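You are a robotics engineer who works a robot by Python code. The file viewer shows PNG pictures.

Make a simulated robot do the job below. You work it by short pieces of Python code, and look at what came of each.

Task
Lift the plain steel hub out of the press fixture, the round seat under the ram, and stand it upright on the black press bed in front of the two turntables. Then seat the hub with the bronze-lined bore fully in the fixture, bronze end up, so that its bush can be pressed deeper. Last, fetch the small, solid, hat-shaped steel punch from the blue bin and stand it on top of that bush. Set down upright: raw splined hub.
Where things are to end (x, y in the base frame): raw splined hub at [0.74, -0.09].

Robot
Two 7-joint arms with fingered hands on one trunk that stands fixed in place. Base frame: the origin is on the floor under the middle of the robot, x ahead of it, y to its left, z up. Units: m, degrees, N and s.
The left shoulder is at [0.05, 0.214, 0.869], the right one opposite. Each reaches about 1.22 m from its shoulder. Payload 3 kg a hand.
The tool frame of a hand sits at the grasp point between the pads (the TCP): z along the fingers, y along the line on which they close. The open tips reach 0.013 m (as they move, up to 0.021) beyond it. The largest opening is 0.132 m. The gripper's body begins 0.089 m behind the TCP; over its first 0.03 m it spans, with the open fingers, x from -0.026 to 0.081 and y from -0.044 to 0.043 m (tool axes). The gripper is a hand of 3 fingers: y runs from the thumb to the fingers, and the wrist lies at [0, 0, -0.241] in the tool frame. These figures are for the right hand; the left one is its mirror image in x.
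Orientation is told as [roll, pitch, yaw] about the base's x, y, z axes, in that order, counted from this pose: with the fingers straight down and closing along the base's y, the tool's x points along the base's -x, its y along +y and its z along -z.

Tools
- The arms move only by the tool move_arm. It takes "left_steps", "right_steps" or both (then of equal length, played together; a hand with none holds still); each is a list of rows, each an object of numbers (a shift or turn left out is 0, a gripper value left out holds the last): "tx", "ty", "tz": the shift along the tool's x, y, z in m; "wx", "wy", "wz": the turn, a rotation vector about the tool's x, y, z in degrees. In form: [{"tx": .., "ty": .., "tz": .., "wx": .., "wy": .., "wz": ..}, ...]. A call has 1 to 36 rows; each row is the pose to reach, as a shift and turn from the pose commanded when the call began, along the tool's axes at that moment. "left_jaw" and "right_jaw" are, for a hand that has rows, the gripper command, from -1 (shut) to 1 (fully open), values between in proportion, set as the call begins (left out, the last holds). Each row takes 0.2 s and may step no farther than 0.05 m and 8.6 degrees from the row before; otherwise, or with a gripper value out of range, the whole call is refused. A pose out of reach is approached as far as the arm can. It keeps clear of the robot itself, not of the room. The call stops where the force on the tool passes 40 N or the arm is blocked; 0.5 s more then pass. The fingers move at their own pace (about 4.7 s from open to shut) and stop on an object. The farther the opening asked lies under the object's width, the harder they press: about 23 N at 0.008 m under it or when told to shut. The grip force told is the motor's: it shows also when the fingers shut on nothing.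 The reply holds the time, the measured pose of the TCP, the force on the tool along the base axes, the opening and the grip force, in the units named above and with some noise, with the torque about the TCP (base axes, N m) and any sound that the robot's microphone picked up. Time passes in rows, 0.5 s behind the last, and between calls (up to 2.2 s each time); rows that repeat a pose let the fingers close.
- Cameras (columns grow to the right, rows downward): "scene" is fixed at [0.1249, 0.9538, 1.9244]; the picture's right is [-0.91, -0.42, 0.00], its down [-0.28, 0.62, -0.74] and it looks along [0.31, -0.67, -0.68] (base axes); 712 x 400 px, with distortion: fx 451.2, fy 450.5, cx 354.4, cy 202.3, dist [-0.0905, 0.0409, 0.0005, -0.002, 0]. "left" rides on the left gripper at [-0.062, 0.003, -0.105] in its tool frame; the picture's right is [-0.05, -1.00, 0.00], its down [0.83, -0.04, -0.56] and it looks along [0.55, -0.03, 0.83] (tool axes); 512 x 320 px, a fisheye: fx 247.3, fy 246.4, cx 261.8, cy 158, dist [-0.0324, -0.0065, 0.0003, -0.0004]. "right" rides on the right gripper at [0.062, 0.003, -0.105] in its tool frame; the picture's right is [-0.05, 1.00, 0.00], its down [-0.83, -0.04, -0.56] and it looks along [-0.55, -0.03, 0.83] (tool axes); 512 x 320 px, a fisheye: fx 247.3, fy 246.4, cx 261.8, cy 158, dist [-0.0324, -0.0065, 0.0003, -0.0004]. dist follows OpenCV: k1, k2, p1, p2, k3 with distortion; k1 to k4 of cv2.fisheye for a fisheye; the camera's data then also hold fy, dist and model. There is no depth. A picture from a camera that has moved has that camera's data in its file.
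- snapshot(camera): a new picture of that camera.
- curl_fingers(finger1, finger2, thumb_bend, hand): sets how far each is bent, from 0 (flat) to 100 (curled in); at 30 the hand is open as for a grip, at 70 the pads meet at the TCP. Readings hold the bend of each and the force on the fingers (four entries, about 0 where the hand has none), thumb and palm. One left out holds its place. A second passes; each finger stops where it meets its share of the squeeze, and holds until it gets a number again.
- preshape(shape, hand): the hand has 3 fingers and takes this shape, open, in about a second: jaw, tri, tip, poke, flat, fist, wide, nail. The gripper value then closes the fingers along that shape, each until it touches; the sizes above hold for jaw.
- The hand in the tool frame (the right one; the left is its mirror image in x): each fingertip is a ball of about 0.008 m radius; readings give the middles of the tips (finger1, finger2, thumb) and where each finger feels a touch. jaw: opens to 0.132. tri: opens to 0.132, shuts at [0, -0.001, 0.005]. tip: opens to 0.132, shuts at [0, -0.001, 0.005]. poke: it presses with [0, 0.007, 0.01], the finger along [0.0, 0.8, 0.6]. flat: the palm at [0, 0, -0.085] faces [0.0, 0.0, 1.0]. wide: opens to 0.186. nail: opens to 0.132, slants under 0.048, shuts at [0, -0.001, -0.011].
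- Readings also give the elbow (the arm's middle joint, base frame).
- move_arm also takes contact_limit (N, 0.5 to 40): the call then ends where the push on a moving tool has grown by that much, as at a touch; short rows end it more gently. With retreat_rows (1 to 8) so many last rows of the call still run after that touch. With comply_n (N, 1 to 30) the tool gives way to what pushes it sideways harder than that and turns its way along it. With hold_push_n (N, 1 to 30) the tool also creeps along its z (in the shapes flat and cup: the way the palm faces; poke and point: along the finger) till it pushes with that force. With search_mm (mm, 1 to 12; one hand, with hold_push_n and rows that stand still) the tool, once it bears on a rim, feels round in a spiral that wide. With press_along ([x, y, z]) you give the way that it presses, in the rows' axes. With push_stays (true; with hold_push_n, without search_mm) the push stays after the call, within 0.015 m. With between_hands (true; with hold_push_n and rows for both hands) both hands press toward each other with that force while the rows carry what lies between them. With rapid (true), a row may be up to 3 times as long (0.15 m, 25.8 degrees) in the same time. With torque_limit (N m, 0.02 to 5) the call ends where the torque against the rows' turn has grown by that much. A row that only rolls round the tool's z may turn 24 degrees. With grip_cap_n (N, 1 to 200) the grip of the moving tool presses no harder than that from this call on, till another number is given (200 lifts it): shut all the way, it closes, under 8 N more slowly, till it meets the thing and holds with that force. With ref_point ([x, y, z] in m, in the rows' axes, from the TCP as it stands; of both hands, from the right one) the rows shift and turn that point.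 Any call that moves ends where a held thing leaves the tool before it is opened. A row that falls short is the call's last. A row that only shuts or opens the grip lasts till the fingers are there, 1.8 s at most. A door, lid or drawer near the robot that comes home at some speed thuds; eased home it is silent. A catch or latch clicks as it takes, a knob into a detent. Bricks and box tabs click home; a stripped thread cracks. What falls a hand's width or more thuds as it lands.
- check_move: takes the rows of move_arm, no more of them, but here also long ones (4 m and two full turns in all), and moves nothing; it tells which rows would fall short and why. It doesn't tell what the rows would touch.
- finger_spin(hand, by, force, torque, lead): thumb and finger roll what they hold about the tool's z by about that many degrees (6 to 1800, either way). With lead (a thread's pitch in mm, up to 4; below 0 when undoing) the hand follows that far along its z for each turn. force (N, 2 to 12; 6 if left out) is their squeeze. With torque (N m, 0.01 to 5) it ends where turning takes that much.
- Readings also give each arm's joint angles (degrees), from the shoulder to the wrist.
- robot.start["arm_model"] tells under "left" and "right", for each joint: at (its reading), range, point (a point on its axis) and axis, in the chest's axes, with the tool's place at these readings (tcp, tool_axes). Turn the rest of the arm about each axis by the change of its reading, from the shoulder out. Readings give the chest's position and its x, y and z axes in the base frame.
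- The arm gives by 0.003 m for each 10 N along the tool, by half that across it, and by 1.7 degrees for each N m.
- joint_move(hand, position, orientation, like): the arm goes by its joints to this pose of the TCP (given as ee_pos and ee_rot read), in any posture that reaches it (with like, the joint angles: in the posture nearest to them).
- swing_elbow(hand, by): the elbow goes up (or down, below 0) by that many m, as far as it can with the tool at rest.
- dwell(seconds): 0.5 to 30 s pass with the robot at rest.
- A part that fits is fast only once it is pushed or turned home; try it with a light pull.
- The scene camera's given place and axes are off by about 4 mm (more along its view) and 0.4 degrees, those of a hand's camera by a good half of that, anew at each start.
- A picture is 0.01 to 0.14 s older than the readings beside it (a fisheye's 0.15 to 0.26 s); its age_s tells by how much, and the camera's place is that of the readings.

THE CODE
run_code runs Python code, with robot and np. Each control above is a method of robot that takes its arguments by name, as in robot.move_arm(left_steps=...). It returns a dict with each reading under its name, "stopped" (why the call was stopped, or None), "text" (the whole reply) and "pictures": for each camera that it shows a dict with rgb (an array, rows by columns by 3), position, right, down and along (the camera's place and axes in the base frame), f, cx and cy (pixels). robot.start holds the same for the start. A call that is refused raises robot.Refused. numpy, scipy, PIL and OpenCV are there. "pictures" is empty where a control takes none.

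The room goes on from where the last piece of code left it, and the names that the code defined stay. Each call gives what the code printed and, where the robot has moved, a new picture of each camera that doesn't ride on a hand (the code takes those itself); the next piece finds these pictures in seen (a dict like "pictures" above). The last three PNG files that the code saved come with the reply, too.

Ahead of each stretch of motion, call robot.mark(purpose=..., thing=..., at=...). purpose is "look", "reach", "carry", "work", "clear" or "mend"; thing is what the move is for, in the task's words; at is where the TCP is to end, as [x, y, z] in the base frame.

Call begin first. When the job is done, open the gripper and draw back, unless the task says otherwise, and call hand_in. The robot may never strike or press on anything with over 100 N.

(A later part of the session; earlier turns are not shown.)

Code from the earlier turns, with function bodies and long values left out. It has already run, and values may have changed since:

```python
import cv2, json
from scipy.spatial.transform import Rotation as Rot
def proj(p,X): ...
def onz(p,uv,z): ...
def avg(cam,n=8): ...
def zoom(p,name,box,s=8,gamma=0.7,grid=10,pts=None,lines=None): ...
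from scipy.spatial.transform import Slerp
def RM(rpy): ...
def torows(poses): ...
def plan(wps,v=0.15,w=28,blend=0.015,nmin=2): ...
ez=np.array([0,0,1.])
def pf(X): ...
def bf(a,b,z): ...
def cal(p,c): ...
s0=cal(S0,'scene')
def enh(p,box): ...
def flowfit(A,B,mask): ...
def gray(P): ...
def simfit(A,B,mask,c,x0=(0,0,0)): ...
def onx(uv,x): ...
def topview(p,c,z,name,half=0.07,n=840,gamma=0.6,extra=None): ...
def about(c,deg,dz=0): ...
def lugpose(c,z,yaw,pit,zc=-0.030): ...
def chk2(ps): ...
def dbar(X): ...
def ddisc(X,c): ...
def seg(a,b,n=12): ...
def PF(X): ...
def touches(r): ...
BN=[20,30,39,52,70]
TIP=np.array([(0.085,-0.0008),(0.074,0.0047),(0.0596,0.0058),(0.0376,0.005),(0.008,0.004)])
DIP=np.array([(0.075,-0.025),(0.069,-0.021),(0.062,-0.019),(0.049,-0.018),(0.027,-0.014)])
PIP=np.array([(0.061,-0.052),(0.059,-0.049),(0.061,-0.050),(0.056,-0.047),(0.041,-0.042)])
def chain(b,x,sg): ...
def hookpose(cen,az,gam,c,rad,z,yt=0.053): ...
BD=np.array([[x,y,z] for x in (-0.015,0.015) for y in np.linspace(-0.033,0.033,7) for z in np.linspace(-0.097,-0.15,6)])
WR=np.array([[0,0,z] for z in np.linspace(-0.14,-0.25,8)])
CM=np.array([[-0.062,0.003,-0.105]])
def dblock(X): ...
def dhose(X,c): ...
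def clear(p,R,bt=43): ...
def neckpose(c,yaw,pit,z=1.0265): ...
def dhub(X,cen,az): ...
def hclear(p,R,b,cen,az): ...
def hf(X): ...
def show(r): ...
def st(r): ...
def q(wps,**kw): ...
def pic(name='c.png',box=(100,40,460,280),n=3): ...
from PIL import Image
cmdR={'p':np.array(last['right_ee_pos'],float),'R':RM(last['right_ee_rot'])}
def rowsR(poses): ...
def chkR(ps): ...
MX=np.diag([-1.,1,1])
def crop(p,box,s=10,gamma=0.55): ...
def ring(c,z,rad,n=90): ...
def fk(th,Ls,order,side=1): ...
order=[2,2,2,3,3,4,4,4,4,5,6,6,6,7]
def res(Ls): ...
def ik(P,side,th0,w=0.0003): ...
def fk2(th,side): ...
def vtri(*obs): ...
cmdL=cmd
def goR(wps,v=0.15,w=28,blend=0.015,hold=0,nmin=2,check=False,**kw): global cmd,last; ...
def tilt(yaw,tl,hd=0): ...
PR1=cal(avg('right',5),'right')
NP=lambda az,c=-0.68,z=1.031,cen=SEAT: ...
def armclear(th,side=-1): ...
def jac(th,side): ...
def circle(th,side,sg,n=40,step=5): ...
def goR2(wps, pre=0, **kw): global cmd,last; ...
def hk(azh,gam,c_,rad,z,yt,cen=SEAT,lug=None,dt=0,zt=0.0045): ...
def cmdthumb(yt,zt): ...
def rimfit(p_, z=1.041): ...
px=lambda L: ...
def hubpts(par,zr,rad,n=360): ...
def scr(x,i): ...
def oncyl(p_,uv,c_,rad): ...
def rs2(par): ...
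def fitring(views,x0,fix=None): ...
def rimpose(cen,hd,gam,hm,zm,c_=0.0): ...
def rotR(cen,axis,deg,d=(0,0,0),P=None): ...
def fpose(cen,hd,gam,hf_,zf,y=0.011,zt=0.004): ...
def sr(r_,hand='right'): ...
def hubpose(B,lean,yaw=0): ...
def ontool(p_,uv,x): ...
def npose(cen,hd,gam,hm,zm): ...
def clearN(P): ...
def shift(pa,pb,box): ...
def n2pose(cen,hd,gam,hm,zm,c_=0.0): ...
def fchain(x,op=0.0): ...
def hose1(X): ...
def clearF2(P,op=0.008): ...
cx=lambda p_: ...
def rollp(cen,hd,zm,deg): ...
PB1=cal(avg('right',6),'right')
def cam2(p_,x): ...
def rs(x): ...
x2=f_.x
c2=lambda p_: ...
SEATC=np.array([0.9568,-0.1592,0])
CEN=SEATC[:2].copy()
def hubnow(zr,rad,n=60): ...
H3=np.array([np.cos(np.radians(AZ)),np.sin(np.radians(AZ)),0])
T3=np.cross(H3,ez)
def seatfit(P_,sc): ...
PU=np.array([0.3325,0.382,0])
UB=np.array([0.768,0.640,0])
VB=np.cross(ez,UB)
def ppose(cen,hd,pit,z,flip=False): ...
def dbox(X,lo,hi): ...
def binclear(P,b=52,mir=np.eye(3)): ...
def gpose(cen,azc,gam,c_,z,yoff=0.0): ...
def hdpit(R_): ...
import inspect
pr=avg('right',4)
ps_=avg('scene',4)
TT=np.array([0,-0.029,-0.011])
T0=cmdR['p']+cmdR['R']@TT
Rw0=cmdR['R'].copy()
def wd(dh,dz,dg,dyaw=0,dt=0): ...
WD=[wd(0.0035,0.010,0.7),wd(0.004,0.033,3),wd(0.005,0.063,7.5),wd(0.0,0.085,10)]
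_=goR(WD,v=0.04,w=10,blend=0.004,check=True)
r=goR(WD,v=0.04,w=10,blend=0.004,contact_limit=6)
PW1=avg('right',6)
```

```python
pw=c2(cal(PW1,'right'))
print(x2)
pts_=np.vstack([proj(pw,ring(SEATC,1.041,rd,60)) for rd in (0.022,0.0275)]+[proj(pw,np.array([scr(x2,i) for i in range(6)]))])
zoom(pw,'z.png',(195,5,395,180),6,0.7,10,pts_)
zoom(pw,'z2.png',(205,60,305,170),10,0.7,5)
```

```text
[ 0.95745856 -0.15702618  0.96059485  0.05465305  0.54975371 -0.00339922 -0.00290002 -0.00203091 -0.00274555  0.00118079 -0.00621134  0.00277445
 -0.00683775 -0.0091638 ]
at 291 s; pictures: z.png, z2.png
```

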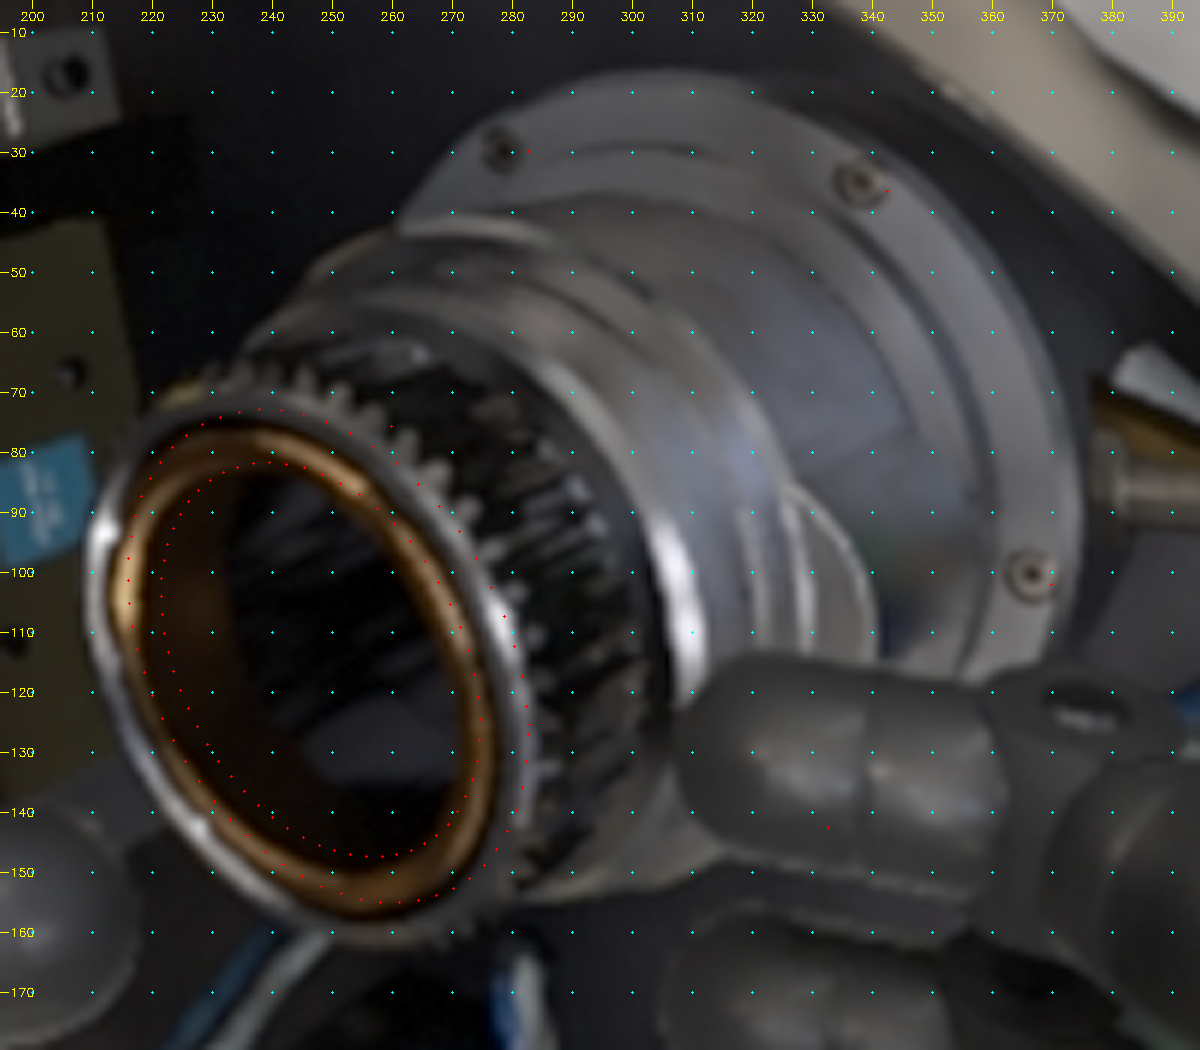

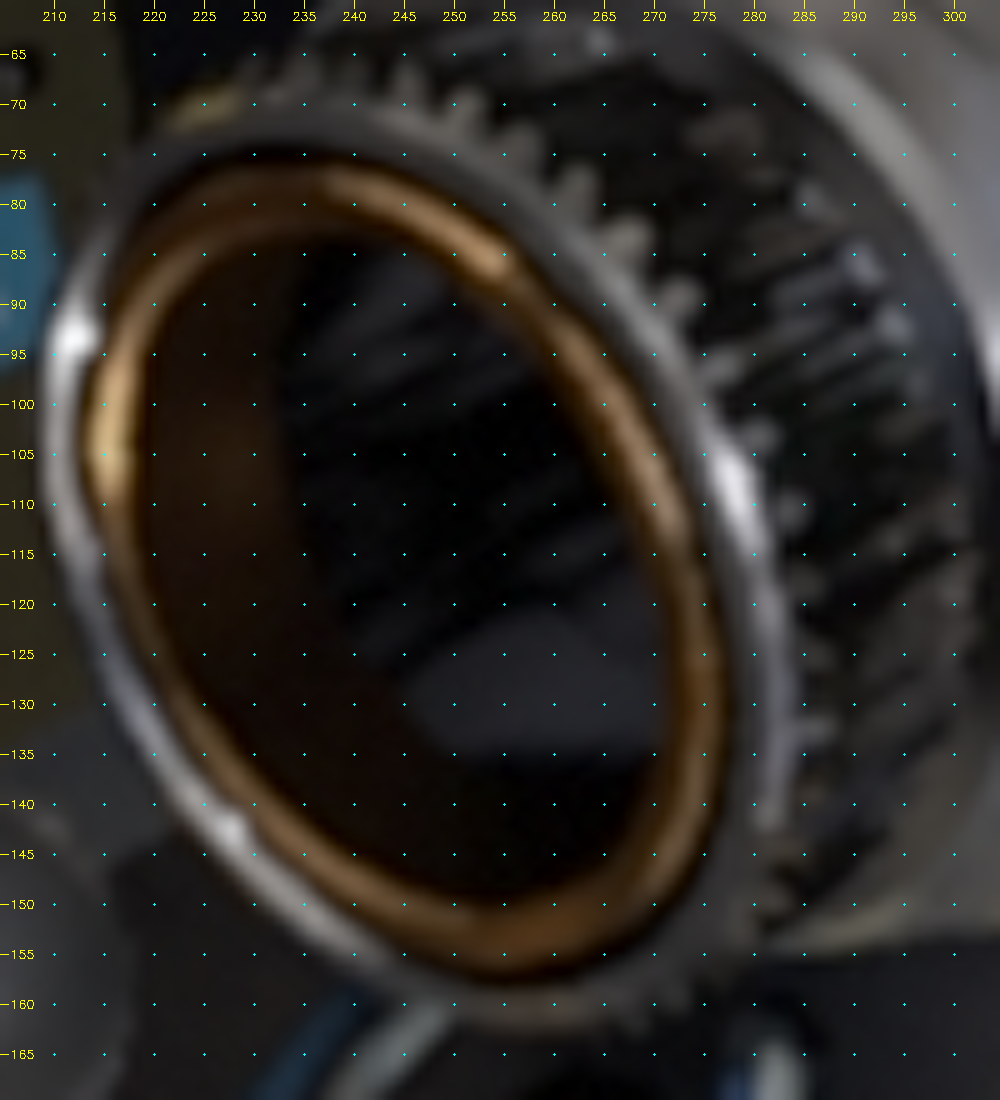

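```python
gap=[(232,74.5),(222,78.5),(215.5,89),(212.8,102),(215.3,116),(222.5,132),(233,146),(245,155.5),(257,158),(268,154),(275,144.5),(278,130),(275.5,114),(268.5,98),(258,85),(245,76.5)]
print(fitring([(pw,gap)],[0.957,-0.159,1.041,0.0275],{3:0.0275}),fitring([(pw,gap)],[0.957,-0.159,1.041,0.0275],{2:1.041}))
sc=[(278.5,29.5),(338,35),(366.5,100.3)]
print(fitring([(pw,sc)],[0.957,-0.159,0.96,0.0547],{3:0.05465}),fitring([(pw,sc)],[0.957,-0.159,0.96,0.0547],{2:0.9606}))
print(robot.start['arm_model']['left']); print(order)
thLn=np.array(r['left_joint angles']); thRn=np.array(r['right_joint angles'])
print(fk2(thLn,1)[0].round(3)); print(fk2(thRn,-1)[0].round(3))
print({k:v for k,v in robot.start.items() if k not in('pictures','text','arm_model')})
ps_=avg('scene',8); zoom(ps_,'s.png',(170,250,460,400),4,0.7,20)
```

```text
(array([ 0.9583, -0.1588,  1.0429,  0.0275]), np.float64(1.15)) (array([ 0.9606, -0.1586,  1.041 ,  0.028 ]), np.float64(1.18))
(array([ 0.9592, -0.1586,  0.9628,  0.0546]), np.float64(0.0)) (array([ 0.9607, -0.1584,  0.9606,  0.0553]), np.float64(0.0))
{'at': [-16.05, 0.75, -1.49, 17.99, 3.09, 35.26, 97.61], 'range': [[-141.0, 141.0], [-24.0, 37.0], [-36.0, 36.0], [-17.0, 37.0], [-164.0, 164.0], [-39.0, 39.0], [-172.0, 172.0]], 'point': [[0.05, 0.2137, -0.085], [0.0529, 0.2129, 0.1515], [0.0581, 0.2094, 0.3029], [0.188, 0.1583, 0.551], [0.2577, 0.1369, 0.5715], [0.4281, 0.0848, 0.5022], [0.4281, 0.0848, 0.4422]], 'axis': [[0.0, 0.0, 1.0], [0.8296, 2.883, 0.0], [-1.9205, 0.5527, 0.0788], [1.1126, 3.8366, 0.2075], [-0.9202, 0.2816, -0.2719], [0.8778, 2.8687, 0.0], [0.0003, -0.0001, 1.0]], 'slides': [False, False, False, False, False, False, False], 'tcp': [0.428, 0.0848, 0.2609], 'tool_axes': [[-0.9866, 0.1634, 0.0003], [0.1634, 0.9866, 0.0], [-0.0003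, 0.0001, -1.0]]}
[2, 2, 2, 3, 3, 4, 4, 4, 4, 5, 6, 6, 6, 7]
[[0.05  0.214 0.955]
 [0.051 0.214 1.032]
 [0.054 0.214 1.105]
 [0.058 0.214 1.178]
 [0.063 0.214 1.256]
 [0.068 0.214 1.341]
 [0.089 0.215 1.396]
 [0.141 0.217 1.461]
 [0.205 0.219 1.503]
 [0.278 0.222 1.523]
 [0.344 0.224 1.541]
 [0.412 0.219 1.521]
 [0.464 0.207 1.463]
 [0.472 0.195 1.405]]
[[ 0.05  -0.214  0.955]
 [ 0.074 -0.196  1.026]
 [ 0.116 -0.164  1.076]
 [ 0.172 -0.123  1.101]
 [ 0.24  -0.097  1.128]
 [ 0.321 -0.088  1.154]
 [ 0.377 -0.083  1.173]
 [ 0.455 -0.075  1.201]
 [ 0.525 -0.069  1.229]
 [ 0.595 -0.063  1.258]
 [ 0.658 -0.057  1.284]
 [ 0.729 -0.062  1.281]
 [ 0.798 -0.078  1.245]
 [ 0.831 -0.095  1.198]]
{'stopped': None, 't': 0.0, 'left_ee_pos': [0.4278, 0.0855, 1.2147], 'left_ee_rot': [0.0, 0.0, -9.4], 'left_force': [-0.6, 0.1, 0.1], 'left_wrist_torque': [-0.03, 0.02, 0.01], 'left_opening': 0.1321, 'left_grasp_force': 0.0, 'left_shape': 'jaw', 'left_bend': [30.0, 30.0, 30.0], 'left_finger forces': [0.1, 0.0, 0.0, 0.0, 0.1, 0.1], 'left_fingertips': [[-0.0124, 0.0738, 0.0049], [0.0122, 0.074, 0.0047], [0.0, -0.0755, 0.0033]], 'left_joint angles': [-16.1, 0.8, -1.5, 18.0, 3.1, 35.3, 97.6], 'left_elbow': [0.1863, 0.1577, 1.5042], 'right_ee_pos': [0.372, -0.2281, 1.2495], 'right_ee_rot': [-0.1, 0.0, -9.5], 'right_force': [-0.6, -0.2, 0.4], 'right_wrist_torque': [-0.02, 0.01, 0.0], 'right_opening': 0.1318, 'right_grasp_force': 0.2, 'right_shape': 'jaw', 'right_bend': [30.0, 30.0, 30.0], 'right_finger forces': [0.1, 0.0, 0.0, 0.0, 0.1, 0.0], 'right_fingertips': [[0.0111, 0.0743, 0.0042], [-0.0123, 0.0737, 0.0045], [-0.0004, -0.075, 0.0039]], 'right_joint angles': [7.2, -2.5, -2.1, 18.9, 4.6, 37.3, -86.7], 'right_elbow': [0.1227, -0.2019, 1.5166], 'chest position': [-0.0001, -0.0002, 0.953], 'chest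 axes': [[1.0, 0.0, 0.0], [0.0, 1.0, 0.0], [0.0, 0.0, 1.0]]}
at 291 s; pictures: s.png
```

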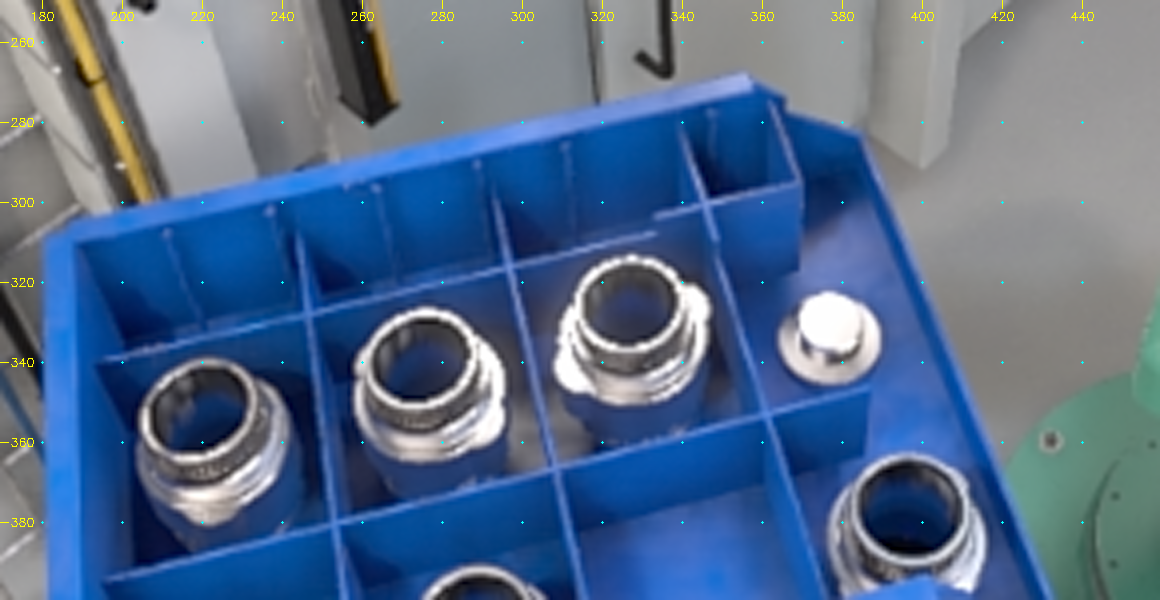

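```python
BUSH=np.array([0.9595,-0.1586,1.042])
def tipy(b): return np.interp(b,BN,TIP[:,0])
def bofy(y): return np.interp(-y,-TIP[:,0],BN)
def pin(cen,hd,pit,z,side,sh=0.0):
    # two-point pinch, thumb + lower finger, camera on top; sh = tool-y of the pinch middle
    xl=0.012*side   # lower finger x (camera is at -x for left, +x for right)
    d=np.array([xl,np.sqrt(0.053**2-0.012**2),0]); d/=np.linalg.norm(d); zt_=np.array([0,0,1.]); Mt=np.c_[np.cross(d,zt_),d,zt_]
    h=np.array([np.cos(np.radians(hd)),np.sin(np.radians(hd)),0]); zw=np.sin(np.radians(pit))*h-np.cos(np.radians(pit))*ez; dw=side*np.cross(ez,h)
    R_=np.c_[np.cross(dw,zw),dw,zw]@Mt.T; m_=np.array([xl/2,sh,0.0045])
    return (np.r_[cen[:2],z]-R_@m_,R_)
BOX=[([-0.002,-0.135,0],[0.4,-0.059,1.0]),([0.06,-0.13,0],[0.4,0.25,1.0]),([-0.003,0.075,0],[0.4,0.08,0.982]),([-0.067,-0.13,0],[-0.061,0.25,0.94]),([-0.06,-0.135,0],[0.0,-0.122,0.985]),([0.005,-0.145,0],[0.4,-0.122,1.02]),([-0.04,0.115,0],[0.05,0.21,1.012])]
def binc(P,sh,side,gap=0.006):
    bt=bofy(0.026+gap-sh); bfi=bofy(0.026+gap+sh); mir=np.eye(3) if side==1 else MX
    parts=[chain(bt,0,-1),chain(bfi,0.012,1),chain(bfi,-0.012,1),(BD,np.full(len(BD),0.013)),(WR,np.linspace(0.04,0.055,8)),(CM,np.full(len(CM),0.025))]
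    S_=np.vstack([p_[0] for p_ in parts]); rad=np.concatenate([p_[1] for p_ in parts])
    X=(P[0]+S_@mir@P[1].T-PU)@np.array([UB,VB,ez]).T
    return [int(1000*(dbox(X,*b_)-rad).min()) for b_ in BOX]
print(PU,CM[:2])
print('seat, left')
for hd in (-40,-30,-22,-10):
    print(hd,[(pit,round(1000*ik(pin(BUSH,hd,pit,1.066,1),1,[-20,20,0,5,0,20,90],1e-5)[1],1)) for pit in (44,46,48,50,52,54)])
print('seat, right')
for hd in (-15,0,10):
    print(hd,[(pit,round(1000*ik(pin(BUSH,hd,pit,1.066,-1),-1,[0,20,0,5,0,20,90],1e-5)[1],1)) for pit in (32,34,36,38,40,42)])
print('bin, left')
for pit in (48,52,56):
  for hd in (80,85,90,95,100,105,110):
    for sh_ in (-0.018,):
        P_=pin(PU,hd,pit,0.925,1,sh_)
        o=min([ik(P_,1,t0,1e-5) for t0 in ([-20,0,0,30,-60,35,0],[-20,0,0,30,60,35,0],[0,10,20,30,0,30,90],[0,10,-20,30,0,30,90])],key=lambda a:a[1])
        print(pit,hd,sh_,round(o[1]*1000,1),o[0].round(),binc(P_,sh_,1))
```

```text
[0.3325 0.382  0.    ] [[-0.062  0.003 -0.105]]
seat, left
-40 [(44, np.float64(18.2)), (46, np.float64(13.0)), (48, np.float64(7.8)), (50, np.float64(2.7)), (52, np.float64(0.0)), (54, np.float64(0.0))]
-30 [(44, np.float64(13.0)), (46, np.float64(7.4)), (48, np.float64(1.9)), (50, np.float64(0.0)), (52, np.float64(0.0)), (54, np.float64(0.0))]
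-22 [(44, np.float64(11.8)), (46, np.float64(6.2)), (48, np.float64(0.6)), (50, np.float64(0.0)), (52, np.float64(0.0)), (54, np.float64(0.0))]
-10 [(44, np.float64(15.2)), (46, np.float64(9.9)), (48, np.float64(4.5)), (50, np.float64(0.0)), (52, np.float64(0.0)), (54, np.float64(0.0))]
seat, right
-15 [(32, np.float64(11.6)), (34, np.float64(6.2)), (36, np.float64(0.8)), (38, np.float64(0.0)), (40, np.float64(0.0)), (42, np.float64(0.0))]
0 [(32, np.float64(6.7)), (34, np.float64(0.9)), (36, np.float64(0.0)), (38, np.float64(0.0)), (40, np.float64(0.0)), (42, np.float64(0.0))]
10 [(32, np.float64(7.0)), (34, np.float64(1.2)), (36, np.float64(0.0)), (38, np.float64(0.0)), (40, np.float64(0.0)), (42, np.float64(0.0))]
bin, left
48 80 -0.018 45.0 [ -11.    0.   11.   37.  -69.   25. -138.] [-10, 30, 33, 3, 36, 50, 67]
48 85 -0.018 34.7 [ -11.    1.   12.   37.  -69.   26. -133.] [-13, 28, 35, 2, 29, 50, 69]
48 90 -0.018 24.1 [ -12.    1.   12.   37.  -69.   27. -128.] [-13, 26, 37, 0, 24, 48, 72]
48 95 -0.018 13.5 [ -12.    1.   13.   37.  -69.   27. -124.] [-14, 25, 38, 0, 20, 42, 75]
48 100 -0.018 2.7 [ -11.    1.   13.   37.  -69.   27. -121.] [-16, 23, 40, 0, 17, 35, 78]
48 105 -0.018 0.0 [ -11.    2.   16.   36.  -70.   29. -118.] [-17, 22, 42, -1, 15, 28, 80]
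48 110 -0.018 0.0 [-10.   4. -36.  36.  37.  19. 167.] [-18, 19, 44, -1, 13, 20, 82]
52 80 -0.018 47.7 [ -14.    1.   12.   37.  -71.   27. -132.] [-9, 30, 34, 1, 32, 49, 69]
52 85 -0.018 36.5 [ -15.    2.   13.   37.  -71.   28. -127.] [-13, 28, 36, 0, 24, 48, 71]
52 90 -0.018 25.2 [ -15.    2.   13.   37.  -71.   28. -123.] [-15, 26, 38, 0, 16, 47, 74]
52 95 -0.018 13.7 [ -14.    2.   14.   37.  -71.   29. -120.] [-16, 24, 40, -1, 11, 41, 77]
52 100 -0.018 2.2 [ -14.    2.   14.   37.  -71.   29. -117.] [-17, 23, 41, -2, 8, 33, 80]
52 105 -0.018 0.0 [ -14.    3.   16.   36.  -69.   30. -115.] [-18, 22, 43, -2, 6, 24, 81]
52 110 -0.018 0.0 [ -14.    3.   17.   35.  -68.   31. -114.] [-20, 19, 46, -2, 4, 16, 83]
56 80 -0.018 49.6 [ -18.    3.   13.   37.  -72.   29. -126.] [-9, 30, 36, 0, 29, 48, 70]
56 85 -0.018 37.7 [ -18.    3.   14.   37.  -72.   29. -122.] [-13, 28, 38, -1, 19, 47, 73]
56 90 -0.018 25.6 [ -17.    3.   14.   37.  -72.   30. -119.] [-16, 26, 39, -2, 9, 45, 76]
56 95 -0.018 13.4 [ -17.    3.   15.   37.  -72.   30. -116.] [-17, 24, 41, -3, 2, 41, 79]
56 100 -0.018 1.3 [ -16.    3.   15.   37.  -72.   30. -113.] [-18, 23, 43, -3, 0, 32, 81]
56 105 -0.018 0.0 [ -16.    4.   15.   36.  -69.   31. -112.] [-19, 22, 45, -4, -2, 23, 82]
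56 110 -0.018 0.0 [ -16.    4.   17.   35.  -68.   32. -112.] [-21, 20, 47, -4, -4, 13, 84]
at 291 s; pictures: none, as the robot has not moved
```

```python
def dens(pts,side): 
    pts=np.vstack([[0.05,0.2137*side,0.868],pts]); return np.vstack([seg(pts[i],pts[i+1]) for i in range(len(pts)-1)])
def armdist(tl,tr):
    a_=fk2(tl,1); b_=fk2(tr,-1)
    return np.linalg.norm(dens(np.vstack([a_[0],a_[1]]),1)[:,None]-dens(np.vstack([b_[0],b_[1]]),-1)[None],axis=2).min()
print(onz(s0,(548,287),0.87), [onz(s0,(627,100),z_).round(3) for z_ in (1.3,1.4,1.5)])
for pit in (37,):
  for hd in (20,30,40,50,60,70):
    P_=pin(PU,hd,pit,0.925,-1,0)
    sols=[ik(P_,-1,t0,1e-5) for t0 in ([60,10,0,20,0,25,-90],[30,10,-20,20,0,25,-90],[90,10,20,20,0,25,-90])]
    print(pit,hd,[binc(pin(PU,hd,pit,0.925,-1,s_),s_,-1) for s_ in (-0.01,0,0.01)])
    for o in sols: print('   ',round(o[1]*1000,1),o[0].round(),[round(armdist(tl,o[0]),3) for tl in (thLn,[110,1,0,18,12,32,-9],[120,12,0,18,12,22,-9],[60,-10,0,25,12,32,-9])])
P_=pin(PU,45,37,0.925,-1,0); o=ik(P_,-1,[60,10,0,20,0,25,-90],1e-5); print(fk2(o[0],-1)[0].round(3))
```

```text
[-0.0583  0.0152  0.87  ] [array([-0.115, -0.364,  1.3  ]), array([-0.077, -0.153,  1.4  ]), array([-0.038,  0.058,  1.5  ])]
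37 20 [[5, 41, 9, 19, 60, 65, 45], [8, 41, 4, 20, 65, 70, 39], [11, 41, 0, 20, 72, 75, 35]]
    0.0 [-79.  10.  -0.  24. 130. -14.  -8.] [np.float64(0.066), np.float64(0.087), np.float64(0.156), np.float64(0.123)]
    0.0 [-44.   7. -36.  20.  41.  15. 126.] [np.float64(0.012), np.float64(0.029), np.float64(0.12), np.float64(0.025)]
    0.0 [-44.   7. -36.  20.  41.  15. 126.] [np.float64(0.012), np.float64(0.029), np.float64(0.12), np.float64(0.025)]
37 30 [[0, 36, 18, 26, 55, 60, 49], [4, 36, 14, 25, 60, 65, 43], [9, 36, 10, 25, 66, 71, 38]]
    0.0 [-78.   9.   1.  26. 124. -11. -12.] [np.float64(0.085), np.float64(0.105), np.float64(0.17), np.float64(0.135)]
    0.0 [-46.   6. -36.  22.  56.  13. 103.] [np.float64(0.025), np.float64(0.042), np.float64(0.133), np.float64(0.02)]
    0.0 [-47.   6. -35.  23.  54.  12. 104.] [np.float64(0.026), np.float64(0.043), np.float64(0.135), np.float64(0.022)]
37 40 [[-6, 31, 25, 21, 50, 56, 54], [-1, 31, 22, 19, 55, 61, 48], [5, 31, 19, 18, 61, 67, 43]]
    0.0 [-51.   6. -32.  25.  66.  10.  78.] [np.float64(0.046), np.float64(0.064), np.float64(0.157), np.float64(0.032)]
    0.0 [-48.   6. -34.  25.  71.  11.  77.] [np.float64(0.044), np.float64(0.061), np.float64(0.153), np.float64(0.026)]
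    0.0 [-53.   7. -29.  25.  61.   9.  80.] [np.float64(0.047), np.float64(0.066), np.float64(0.16), np.float64(0.038)]
37 50 [[-7, 27, 31, 16, 47, 49, 61], [-2, 27, 29, 13, 51, 54, 55], [2, 26, 27, 11, 57, 61, 50]]
    0.0 [-55.   7. -24.  27.  73.   8.  52.] [np.float64(0.074), np.float64(0.094), np.float64(0.189), np.float64(0.062)]
    0.0 [-53.   6. -27.  27.  79.   9.  50.] [np.float64(0.069), np.float64(0.088), np.float64(0.185), np.float64(0.051)]
    0.0 [-57.   7. -22.  27.  67.   7.  54.] [np.float64(0.078), np.float64(0.098), np.float64(0.192), np.float64(0.072)]
37 60 [[-14, 23, 36, 11, 45, 46, 69], [-10, 23, 36, 9, 49, 50, 64], [-4, 23, 35, 6, 54, 56, 60]]
    0.0 [-57.   7. -16.  28.  78.   6.  26.] [np.float64(0.111), np.float64(0.133), np.float64(0.222), np.float64(0.11)]
    0.0 [-54.   7. -21.  28.  86.   8.  24.] [np.float64(0.1), np.float64(0.121), np.float64(0.217), np.float64(0.089)]
    0.0 [-59.   7. -13.  28.  71.   5.  29.] [np.float64(0.118), np.float64(0.142), np.float64(0.224), np.float64(0.123)]
37 70 [[-17, 19, 40, 8, 44, 45, 76], [-13, 20, 41, 5, 49, 49, 73], [-9, 20, 41, 2, 53, 54, 70]]
    0.0 [-57.   7. -10.  28.  79.   6.   6.] [np.float64(0.148), np.float64(0.174), np.float64(0.251), np.float64(0.153)]
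    0.0 [-53.   7. -17.  28.  89.   9.   5.] [np.float64(0.128), np.float64(0.152), np.float64(0.247), np.float64(0.123)]
    0.0 [-59.   8.  -7.  28.  71.   5.   9.] [np.float64(0.16), np.float64(0.186), np.float64(0.252), np.float64(0.171)]
[[ 0.05  -0.214  0.955]
 [ 0.055 -0.207  1.031]
 [ 0.065 -0.194  1.102]
 [ 0.08  -0.174  1.171]
 [ 0.064 -0.133  1.236]
 [ 0.017 -0.078  1.281]
 [ 0.003 -0.024  1.3  ]
 [ 0.012  0.059  1.305]
 [ 0.046  0.124  1.288]
 [ 0.098  0.168  1.253]
 [ 0.145  0.206  1.222]
 [ 0.189  0.244  1.18 ]
 [ 0.23   0.282  1.125]
 [ 0.256  0.307  1.077]]
at 291 s; pictures: none, as the robot has not moved
```

```python
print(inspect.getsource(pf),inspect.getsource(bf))
print(pf(cmdR['p']))
def Rth(hd,pit): return n2pose(np.zeros(2),hd,pit,0,0)[1]
OUT=[(bf(-0.075,0.010,1.115),Rth(-24,38)),(bf(-0.22,0.013,1.15),Rth(-20,20))]
ps=goR(OUT,check=True)
def simarm(ps,th,side,ev=2):
    th=np.array(th,float)
    for i,P_ in enumerate(ps):
        th,e_=ik(P_,side,th,1e-4)
        if i%ev==ev-1 or i==len(ps)-1: print(P_[0].round(3),round(e_*1000,1),th.round(),armclear(th,side))
    return th
simarm(ps,thRn,-1)
for P_ in ps[::2]: print(np.min(clearF2(P_),axis=1))
topview(s0,bf(-0.2,0.0,0.918),0.918,'t.png',half=0.3)
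```

```text
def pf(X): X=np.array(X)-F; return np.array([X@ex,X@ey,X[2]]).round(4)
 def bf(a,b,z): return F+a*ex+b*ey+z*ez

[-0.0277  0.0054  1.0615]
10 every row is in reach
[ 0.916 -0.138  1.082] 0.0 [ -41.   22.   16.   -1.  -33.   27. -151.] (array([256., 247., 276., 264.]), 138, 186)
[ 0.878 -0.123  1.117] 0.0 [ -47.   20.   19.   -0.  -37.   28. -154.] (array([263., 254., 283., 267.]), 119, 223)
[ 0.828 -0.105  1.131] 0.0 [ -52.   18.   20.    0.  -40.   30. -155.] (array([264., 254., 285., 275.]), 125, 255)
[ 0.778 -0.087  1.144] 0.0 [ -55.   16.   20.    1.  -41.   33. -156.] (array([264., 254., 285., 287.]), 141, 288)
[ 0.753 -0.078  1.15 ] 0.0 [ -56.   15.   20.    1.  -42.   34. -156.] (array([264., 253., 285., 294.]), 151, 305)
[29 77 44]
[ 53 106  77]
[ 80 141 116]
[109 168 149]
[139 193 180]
at 291 s; pictures: scene, t.png
```

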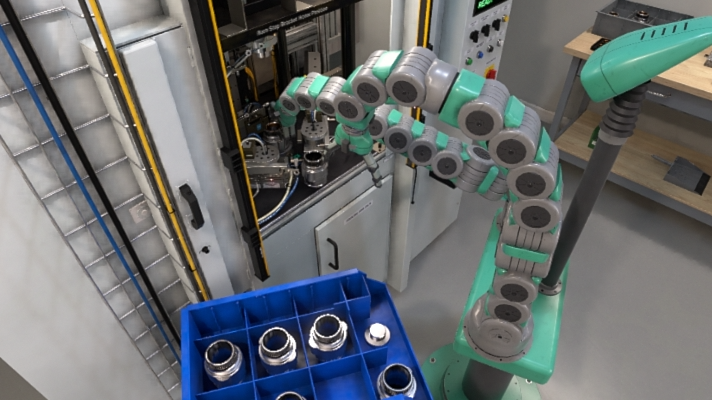

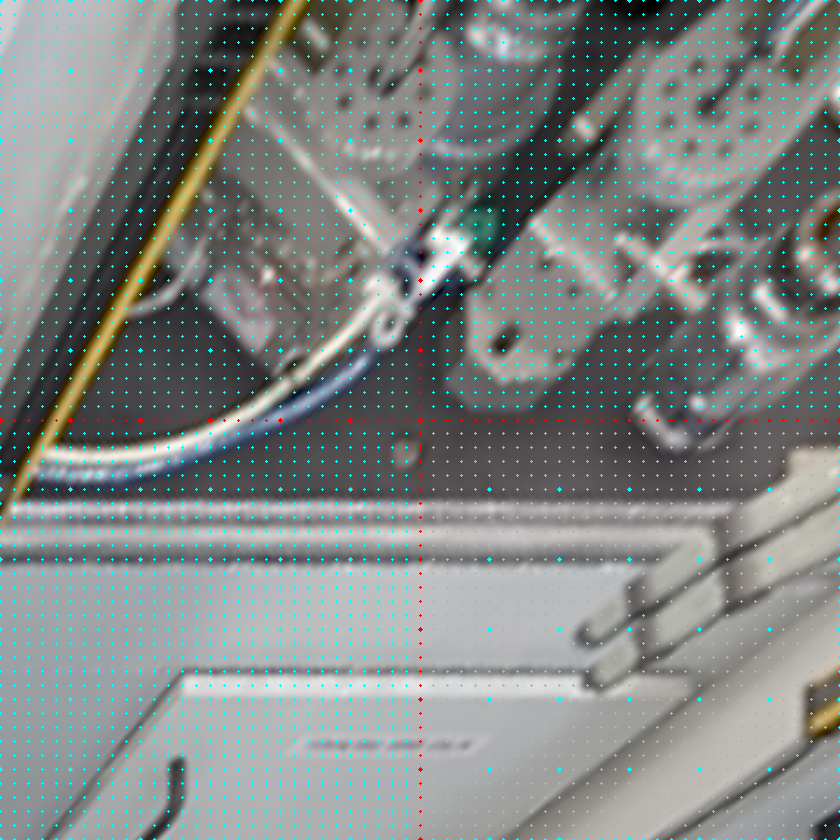

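```python
def resamp(ps,C,n):
    Ps=np.array([C['p']]+[p_[0] for p_ in ps]); sl=Slerp(np.linspace(0,1,len(Ps)),Rot.from_matrix([C['R']]+[p_[1] for p_ in ps]))
    return [(np.array([np.interp(u_,np.linspace(0,1,len(Ps)),Ps[:,k]) for k in range(3)]),sl(u_).as_matrix()) for u_ in np.linspace(0,1,n+1)[1:]]
OUT2=OUT+[((0.55,-0.11,1.21),Rth(-25,6)),((0.37,-0.235,1.24),Rth(-45,0))]
psR=goR(OUT2,v=0.16,blend=0.03,check=True)
psL=plan([((0.40,0.32,1.19),(3,-3,-20)),(np.r_[PU[:2],1.08],(0,0,15))],0.15,28,0.03,2)
n_=max(len(psR),len(psL)); psR=resamp(psR,cmdR,n_); psL=resamp(psL,cmdL,n_)
print(robot.check_move(left_steps=torows(psL),right_steps=rowsR(psR))['text'])
tl,tr=thLn.copy(),thRn.copy()
for i,(a_,b_) in enumerate(zip(psL,psR)):
    tl,e1=ik(a_,1,tl,1e-4); tr,e2=ik(b_,-1,tr,1e-4)
    if i%3==2 or i==n_-1: print(round(e1*1000),tl.round(),round(e2*1000),tr.round(),round(armdist(tl,tr),3),armclear(tr,-1),fk2(tr,-1)[0][3:7].round(2).tolist())
SD=bf(-0.205,-0.16,0.918); print(SD)
for P_ in [(np.r_[SD[:2],0.943],RM([0,0,-30])),(np.r_[SD[:2],1.0],RM([0,0,-30])),pin(SD,-30,54,0.943,1),pin(BUSH,-22,54,1.09,1)]:
    o=ik(P_,1,[-30,15,0,10,0,30,90],1e-5); print(o[1].round(4),o[0].round(),armclear(o[0],1),armdist(o[0],tr))
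```

```text
23 every row is in reach
every row is in reach
left fingertips at the last pose, as now bent (base frame): [[0.325, 0.456, 1.074], [0.301, 0.45, 1.074], [0.352, 0.309, 1.075]]
right fingertips at the last pose, as now bent (base frame): [[0.341, -0.223, 1.249], [0.358, -0.206, 1.249], [0.39, -0.256, 1.25]]
0 [ 5.  0. -1. 19. 12. 32. -1.] 0 [ -45.   21.   18.   -1.  -36.   27. -153.] 0.247 (array([261., 251., 281., 265.]), 124, 208) [[0.15, -0.11, 1.12], [0.21, -0.09, 1.15], [0.29, -0.08, 1.19], [0.34, -0.07, 1.21]]
0 [10. -1. -2. 20. 12. 32. 10.] 0 [ -53.   17.   20.    0.  -40.   31. -156.] 0.287 (array([264., 254., 285., 278.]), 130, 266) [[0.12, -0.12, 1.14], [0.18, -0.09, 1.18], [0.25, -0.08, 1.22], [0.3, -0.08, 1.25]]
0 [15. -2. -4. 21. 13. 31. 21.] 0 [ -62.   13.   22.    1.  -48.   34. -154.] 0.329 (array([257., 245., 278., 293.]), 166, 318) [[0.09, -0.13, 1.15], [0.14, -0.1, 1.21], [0.21, -0.1, 1.26], [0.26, -0.09, 1.29]]
0 [21. -2. -5. 21. 13. 32. 31.] 0 [ -73.    5.   25.    5.  -65.   36. -141.] 0.367 (array([219., 203., 251., 303.]), 216, 370) [[0.06, -0.18, 1.17], [0.1, -0.17, 1.24], [0.17, -0.17, 1.29], [0.21, -0.17, 1.33]]
0 [26. -3. -6. 22. 13. 32. 41.] 0 [ -71.   -0.   24.   10.  -65.   39. -126.] 0.409 (array([188., 167., 234., 324.]), 271, 425) [[0.05, -0.21, 1.18], [0.08, -0.23, 1.25], [0.14, -0.25, 1.31], [0.18, -0.25, 1.35]]
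0 [31. -3. -8. 25. 15. 30. 50.] 0 [ -54.   -2.   20.   15.  -50.   39. -116.] 0.416 (array([167., 147., 219., 344.]), 320, 469) [[0.04, -0.23, 1.18], [0.06, -0.25, 1.25], [0.1, -0.29, 1.32], [0.13, -0.3, 1.36]]
0 [37. -4. -9. 27. 18. 27. 57.] 0 [ -37.   -4.   16.   18.  -37.   39. -112.] 0.412 (array([154., 128., 233., 381.]), 368, 510) [[0.02, -0.23, 1.18], [0.02, -0.26, 1.25], [0.04, -0.31, 1.32], [0.06, -0.33, 1.37]]
0 [39. -4. -9. 28. 19. 26. 59.] 0 [ -30.   -5.   15.   19.  -32.   39. -114.] 0.409 (array([160., 131., 245., 398.]), 384, 527) [[0.02, -0.23, 1.17], [0.01, -0.26, 1.25], [0.02, -0.3, 1.32], [0.04, -0.32, 1.37]]
[ 0.71242898 -0.24703962  0.918     ]
0.0166 [-35.  27.   0.  -6.  -0.  39.  95.] (array([180., 191., 138., 124.]), 208, 103) 0.1962222947482389
0.0272 [-35.  25.  -0.  -5.   0.  39.  95.] (array([179., 191., 138., 136.]), 184, 155) 0.18663151111848697
0.0 [-30.  12.  -8.  24.   3.  -3.  91.] (array([166., 175., 159., 239.]), 394, 172) 0.1619286720202227
0.0 [-23.  22.   0.   4.  -1.  16.  77.] (array([320., 325., 297., 250.]), 167, 160) 0.29144404334835855
at 291 s; pictures: scene
```

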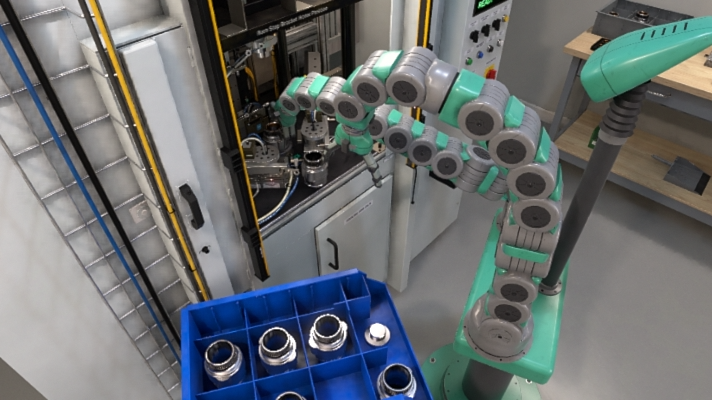

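```python
ims=[]
for nm_ in ['r0','PR1','PR2','PB1','PB3','PB4','PH3','PH4']:
    p_=globals()[nm_]; print(nm_,pf(p_['position']),np.round(p_['along'],2))
    im_=np.ascontiguousarray((255*(np.clip(np.asarray(p_['rgb'],float),0,255)/255)**0.6).astype(np.uint8)); cv2.putText(im_,nm_,(5,20),0,0.6,(255,255,0),1)
    for u_,v_ in proj(p_,ring(SD,0.918,0.032,30)): cv2.circle(im_,(int(u_),int(v_)),1,(255,0,0),-1)
    ims.append(im_)
Image.fromarray(np.vstack([np.hstack(ims[i:i+2]) for i in (0,2)])).resize((1536,960)).save('a.png')
Image.fromarray(np.vstack([np.hstack(ims[i:i+2]) for i in (4,6)])).resize((1536,960)).save('b.png')
for pit in (0,6,9,12,15):
    print(pit,'bin',[round(1000*ik((np.r_[PU[:2],z_],tilt(hd,pit,hd)),1,[31,0,0,30,0,26,60],1e-5)[1],1) for hd in (10,20) for z_ in (0.925,1.0,1.08)],
      'bed',[round(1000*ik((bf(-0.215,b_,z_),tilt(-35,pit,-35)),1,[-31,20,0,0,0,30,90],1e-5)[1],1) for b_ in (-0.13,-0.16) for z_ in (0.943,1.0)])
print(tilt(0,10,0))
```

```text
r0 [-0.5947 -0.2536  1.3556] [ 0.54 -0.12 -0.83]
PR1 [-0.2092 -0.0514  1.3231] [ 0.07  0.02 -1.  ]
PR2 [-0.0265 -0.017   1.1545] [ 0.15  0.06 -0.99]
PB1 [-0.2921 -0.2045  1.1358] [ 0.68  0.14 -0.73]
PB3 [-0.293  -0.2076  1.0587] [ 0.67  0.15 -0.73]
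PB4 [-0.2913 -0.2082  1.0676] [ 0.66  0.15 -0.73]
PH3 [-0.2759  0.0917  1.1049] [-0.03 -0.65 -0.76]
PH4 [-0.2726  0.0877  1.0595] [-0.03 -0.65 -0.76]
0 bin [np.float64(0.0), np.float64(0.0), np.float64(0.0), np.float64(0.0), np.float64(0.0), np.float64(0.0)] bed [np.float64(7.3), np.float64(18.3), np.float64(11.5), np.float64(22.4)]
6 bin [np.float64(0.0), np.float64(0.0), np.float64(0.0), np.float64(0.0), np.float64(0.0), np.float64(0.0)] bed [np.float64(0.0), np.float64(0.7), np.float64(0.0), np.float64(4.9)]
9 bin [np.float64(0.0), np.float64(0.0), np.float64(0.0), np.float64(0.0), np.float64(0.0), np.float64(0.0)] bed [np.float64(0.0), np.float64(0.0), np.float64(0.0), np.float64(0.0)]
12 bin [np.float64(4.4), np.float64(0.0), np.float64(0.0), np.float64(6.2), np.float64(0.0), np.float64(0.0)] bed [np.float64(0.0), np.float64(0.0), np.float64(0.0), np.float64(0.0)]
15 bin [np.float64(12.3), np.float64(0.0), np.float64(0.0), np.float64(14.6), np.float64(0.0), np.float64(0.0)] bed [np.float64(0.0), np.float64(0.0), np.float64(0.0), np.float64(0.0)]
[[-0.98480775  0.          0.17364818]
 [ 0.          1.          0.        ]
 [-0.17364818  0.         -0.98480775]]
at 291 s; pictures: a.png, b.png
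```

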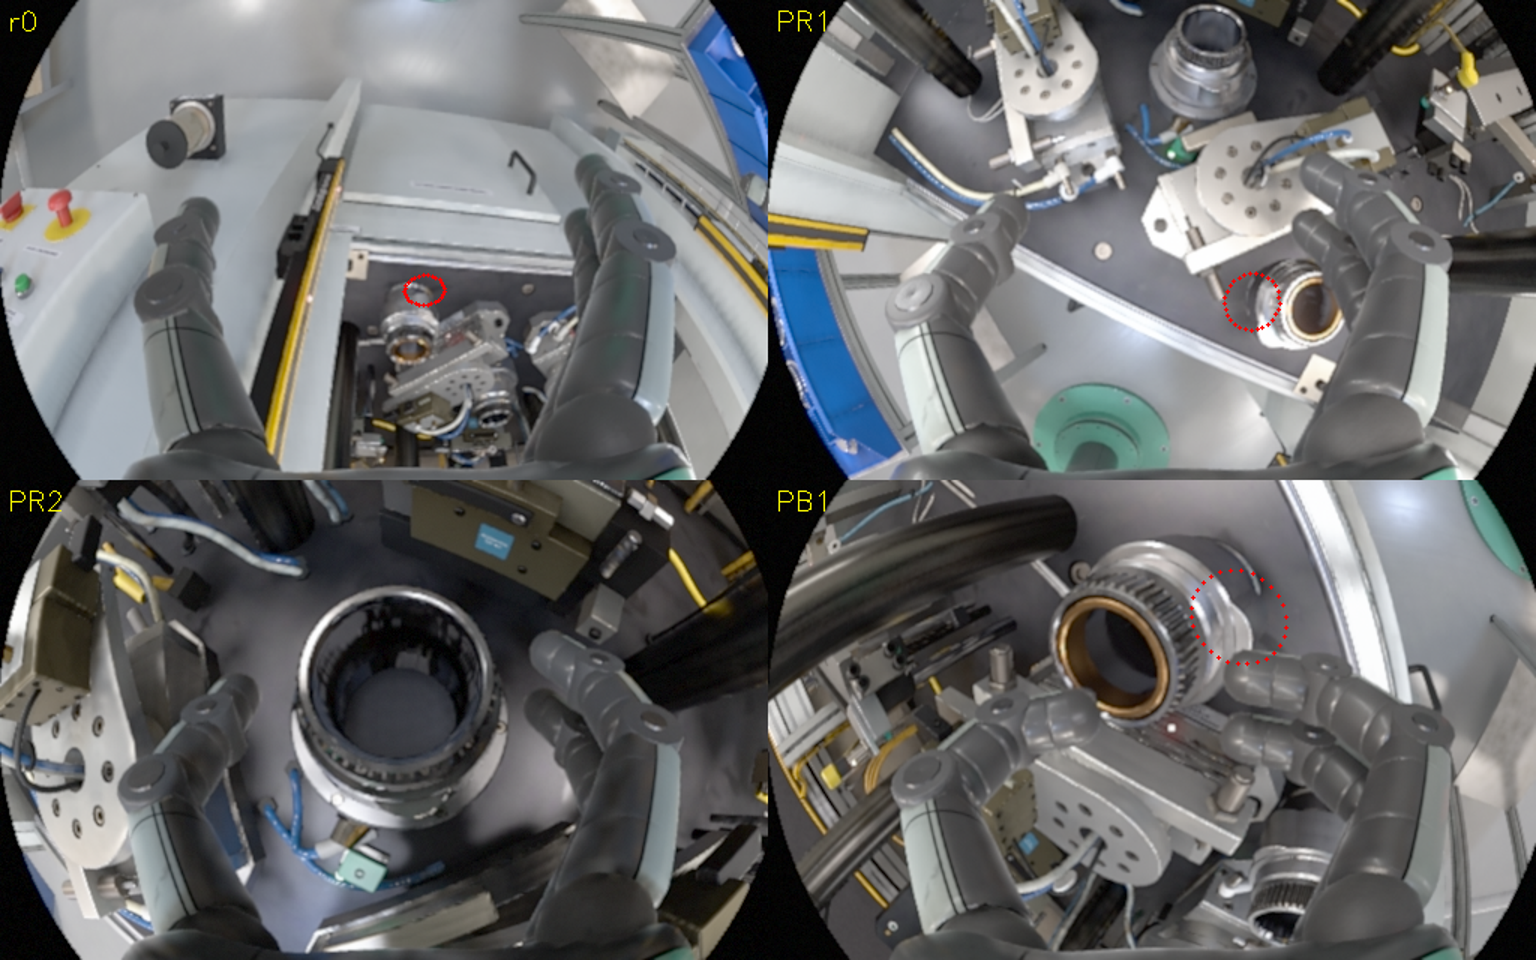

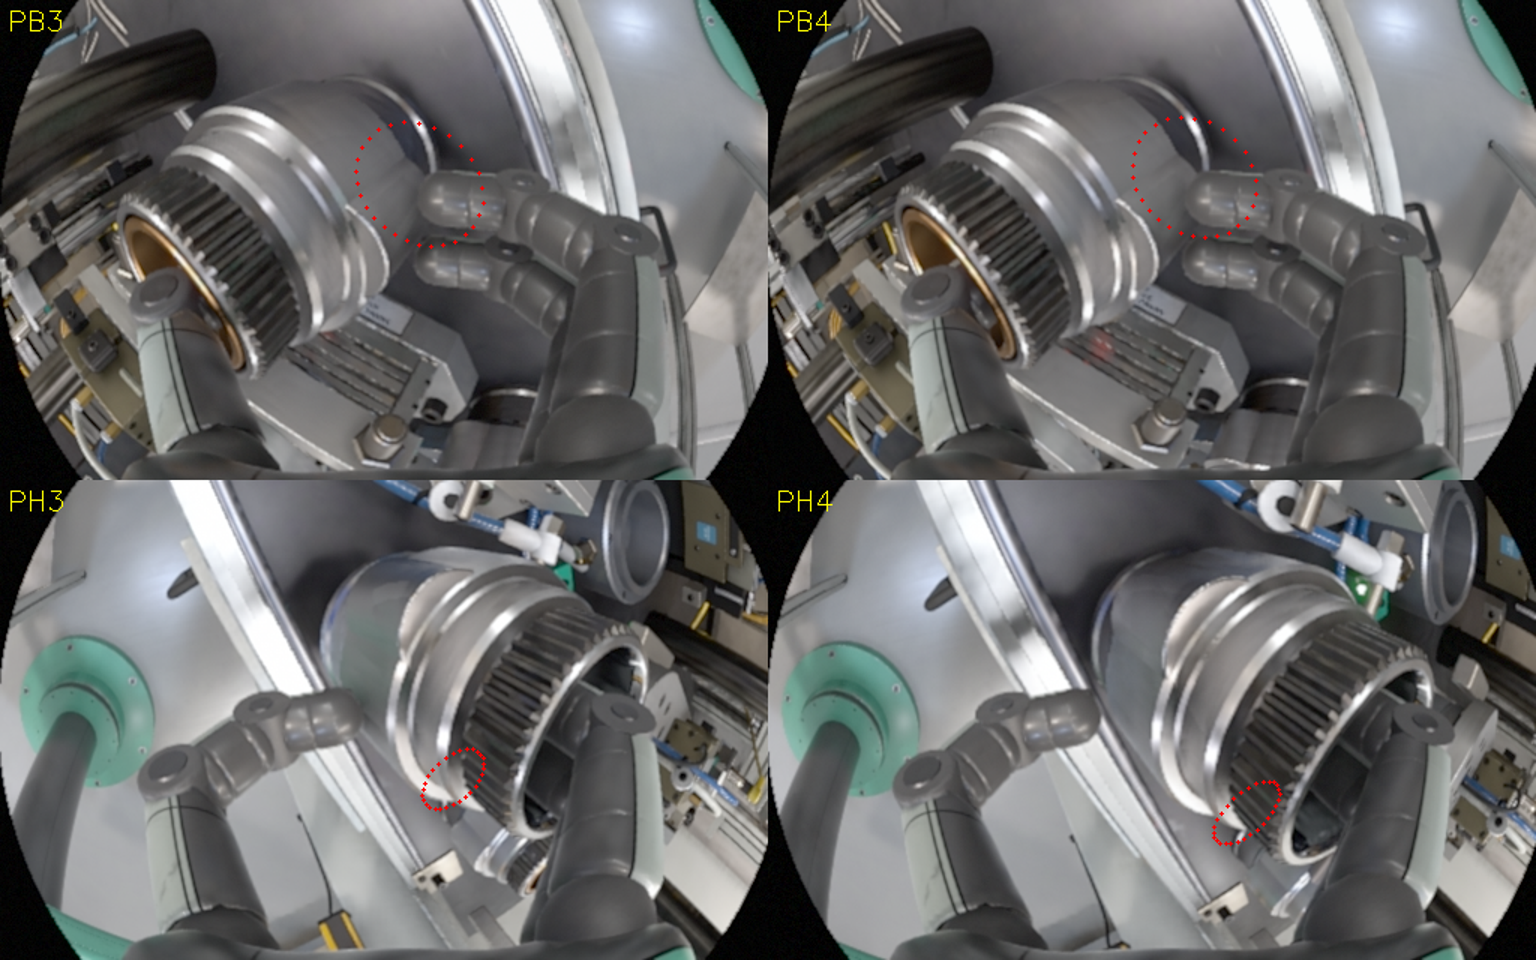

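```python
pr1=c2(cal(PR1,'right')); pb1=c2(cal(PB1,'right'))
zoom(pr1,'a.png',(230,50,450,280),5,0.7,10)
zoom(pb1,'b.png',(100,60,420,310),4,0.6,10)
```

```text
at 291 s; pictures: a.png, b.png
```

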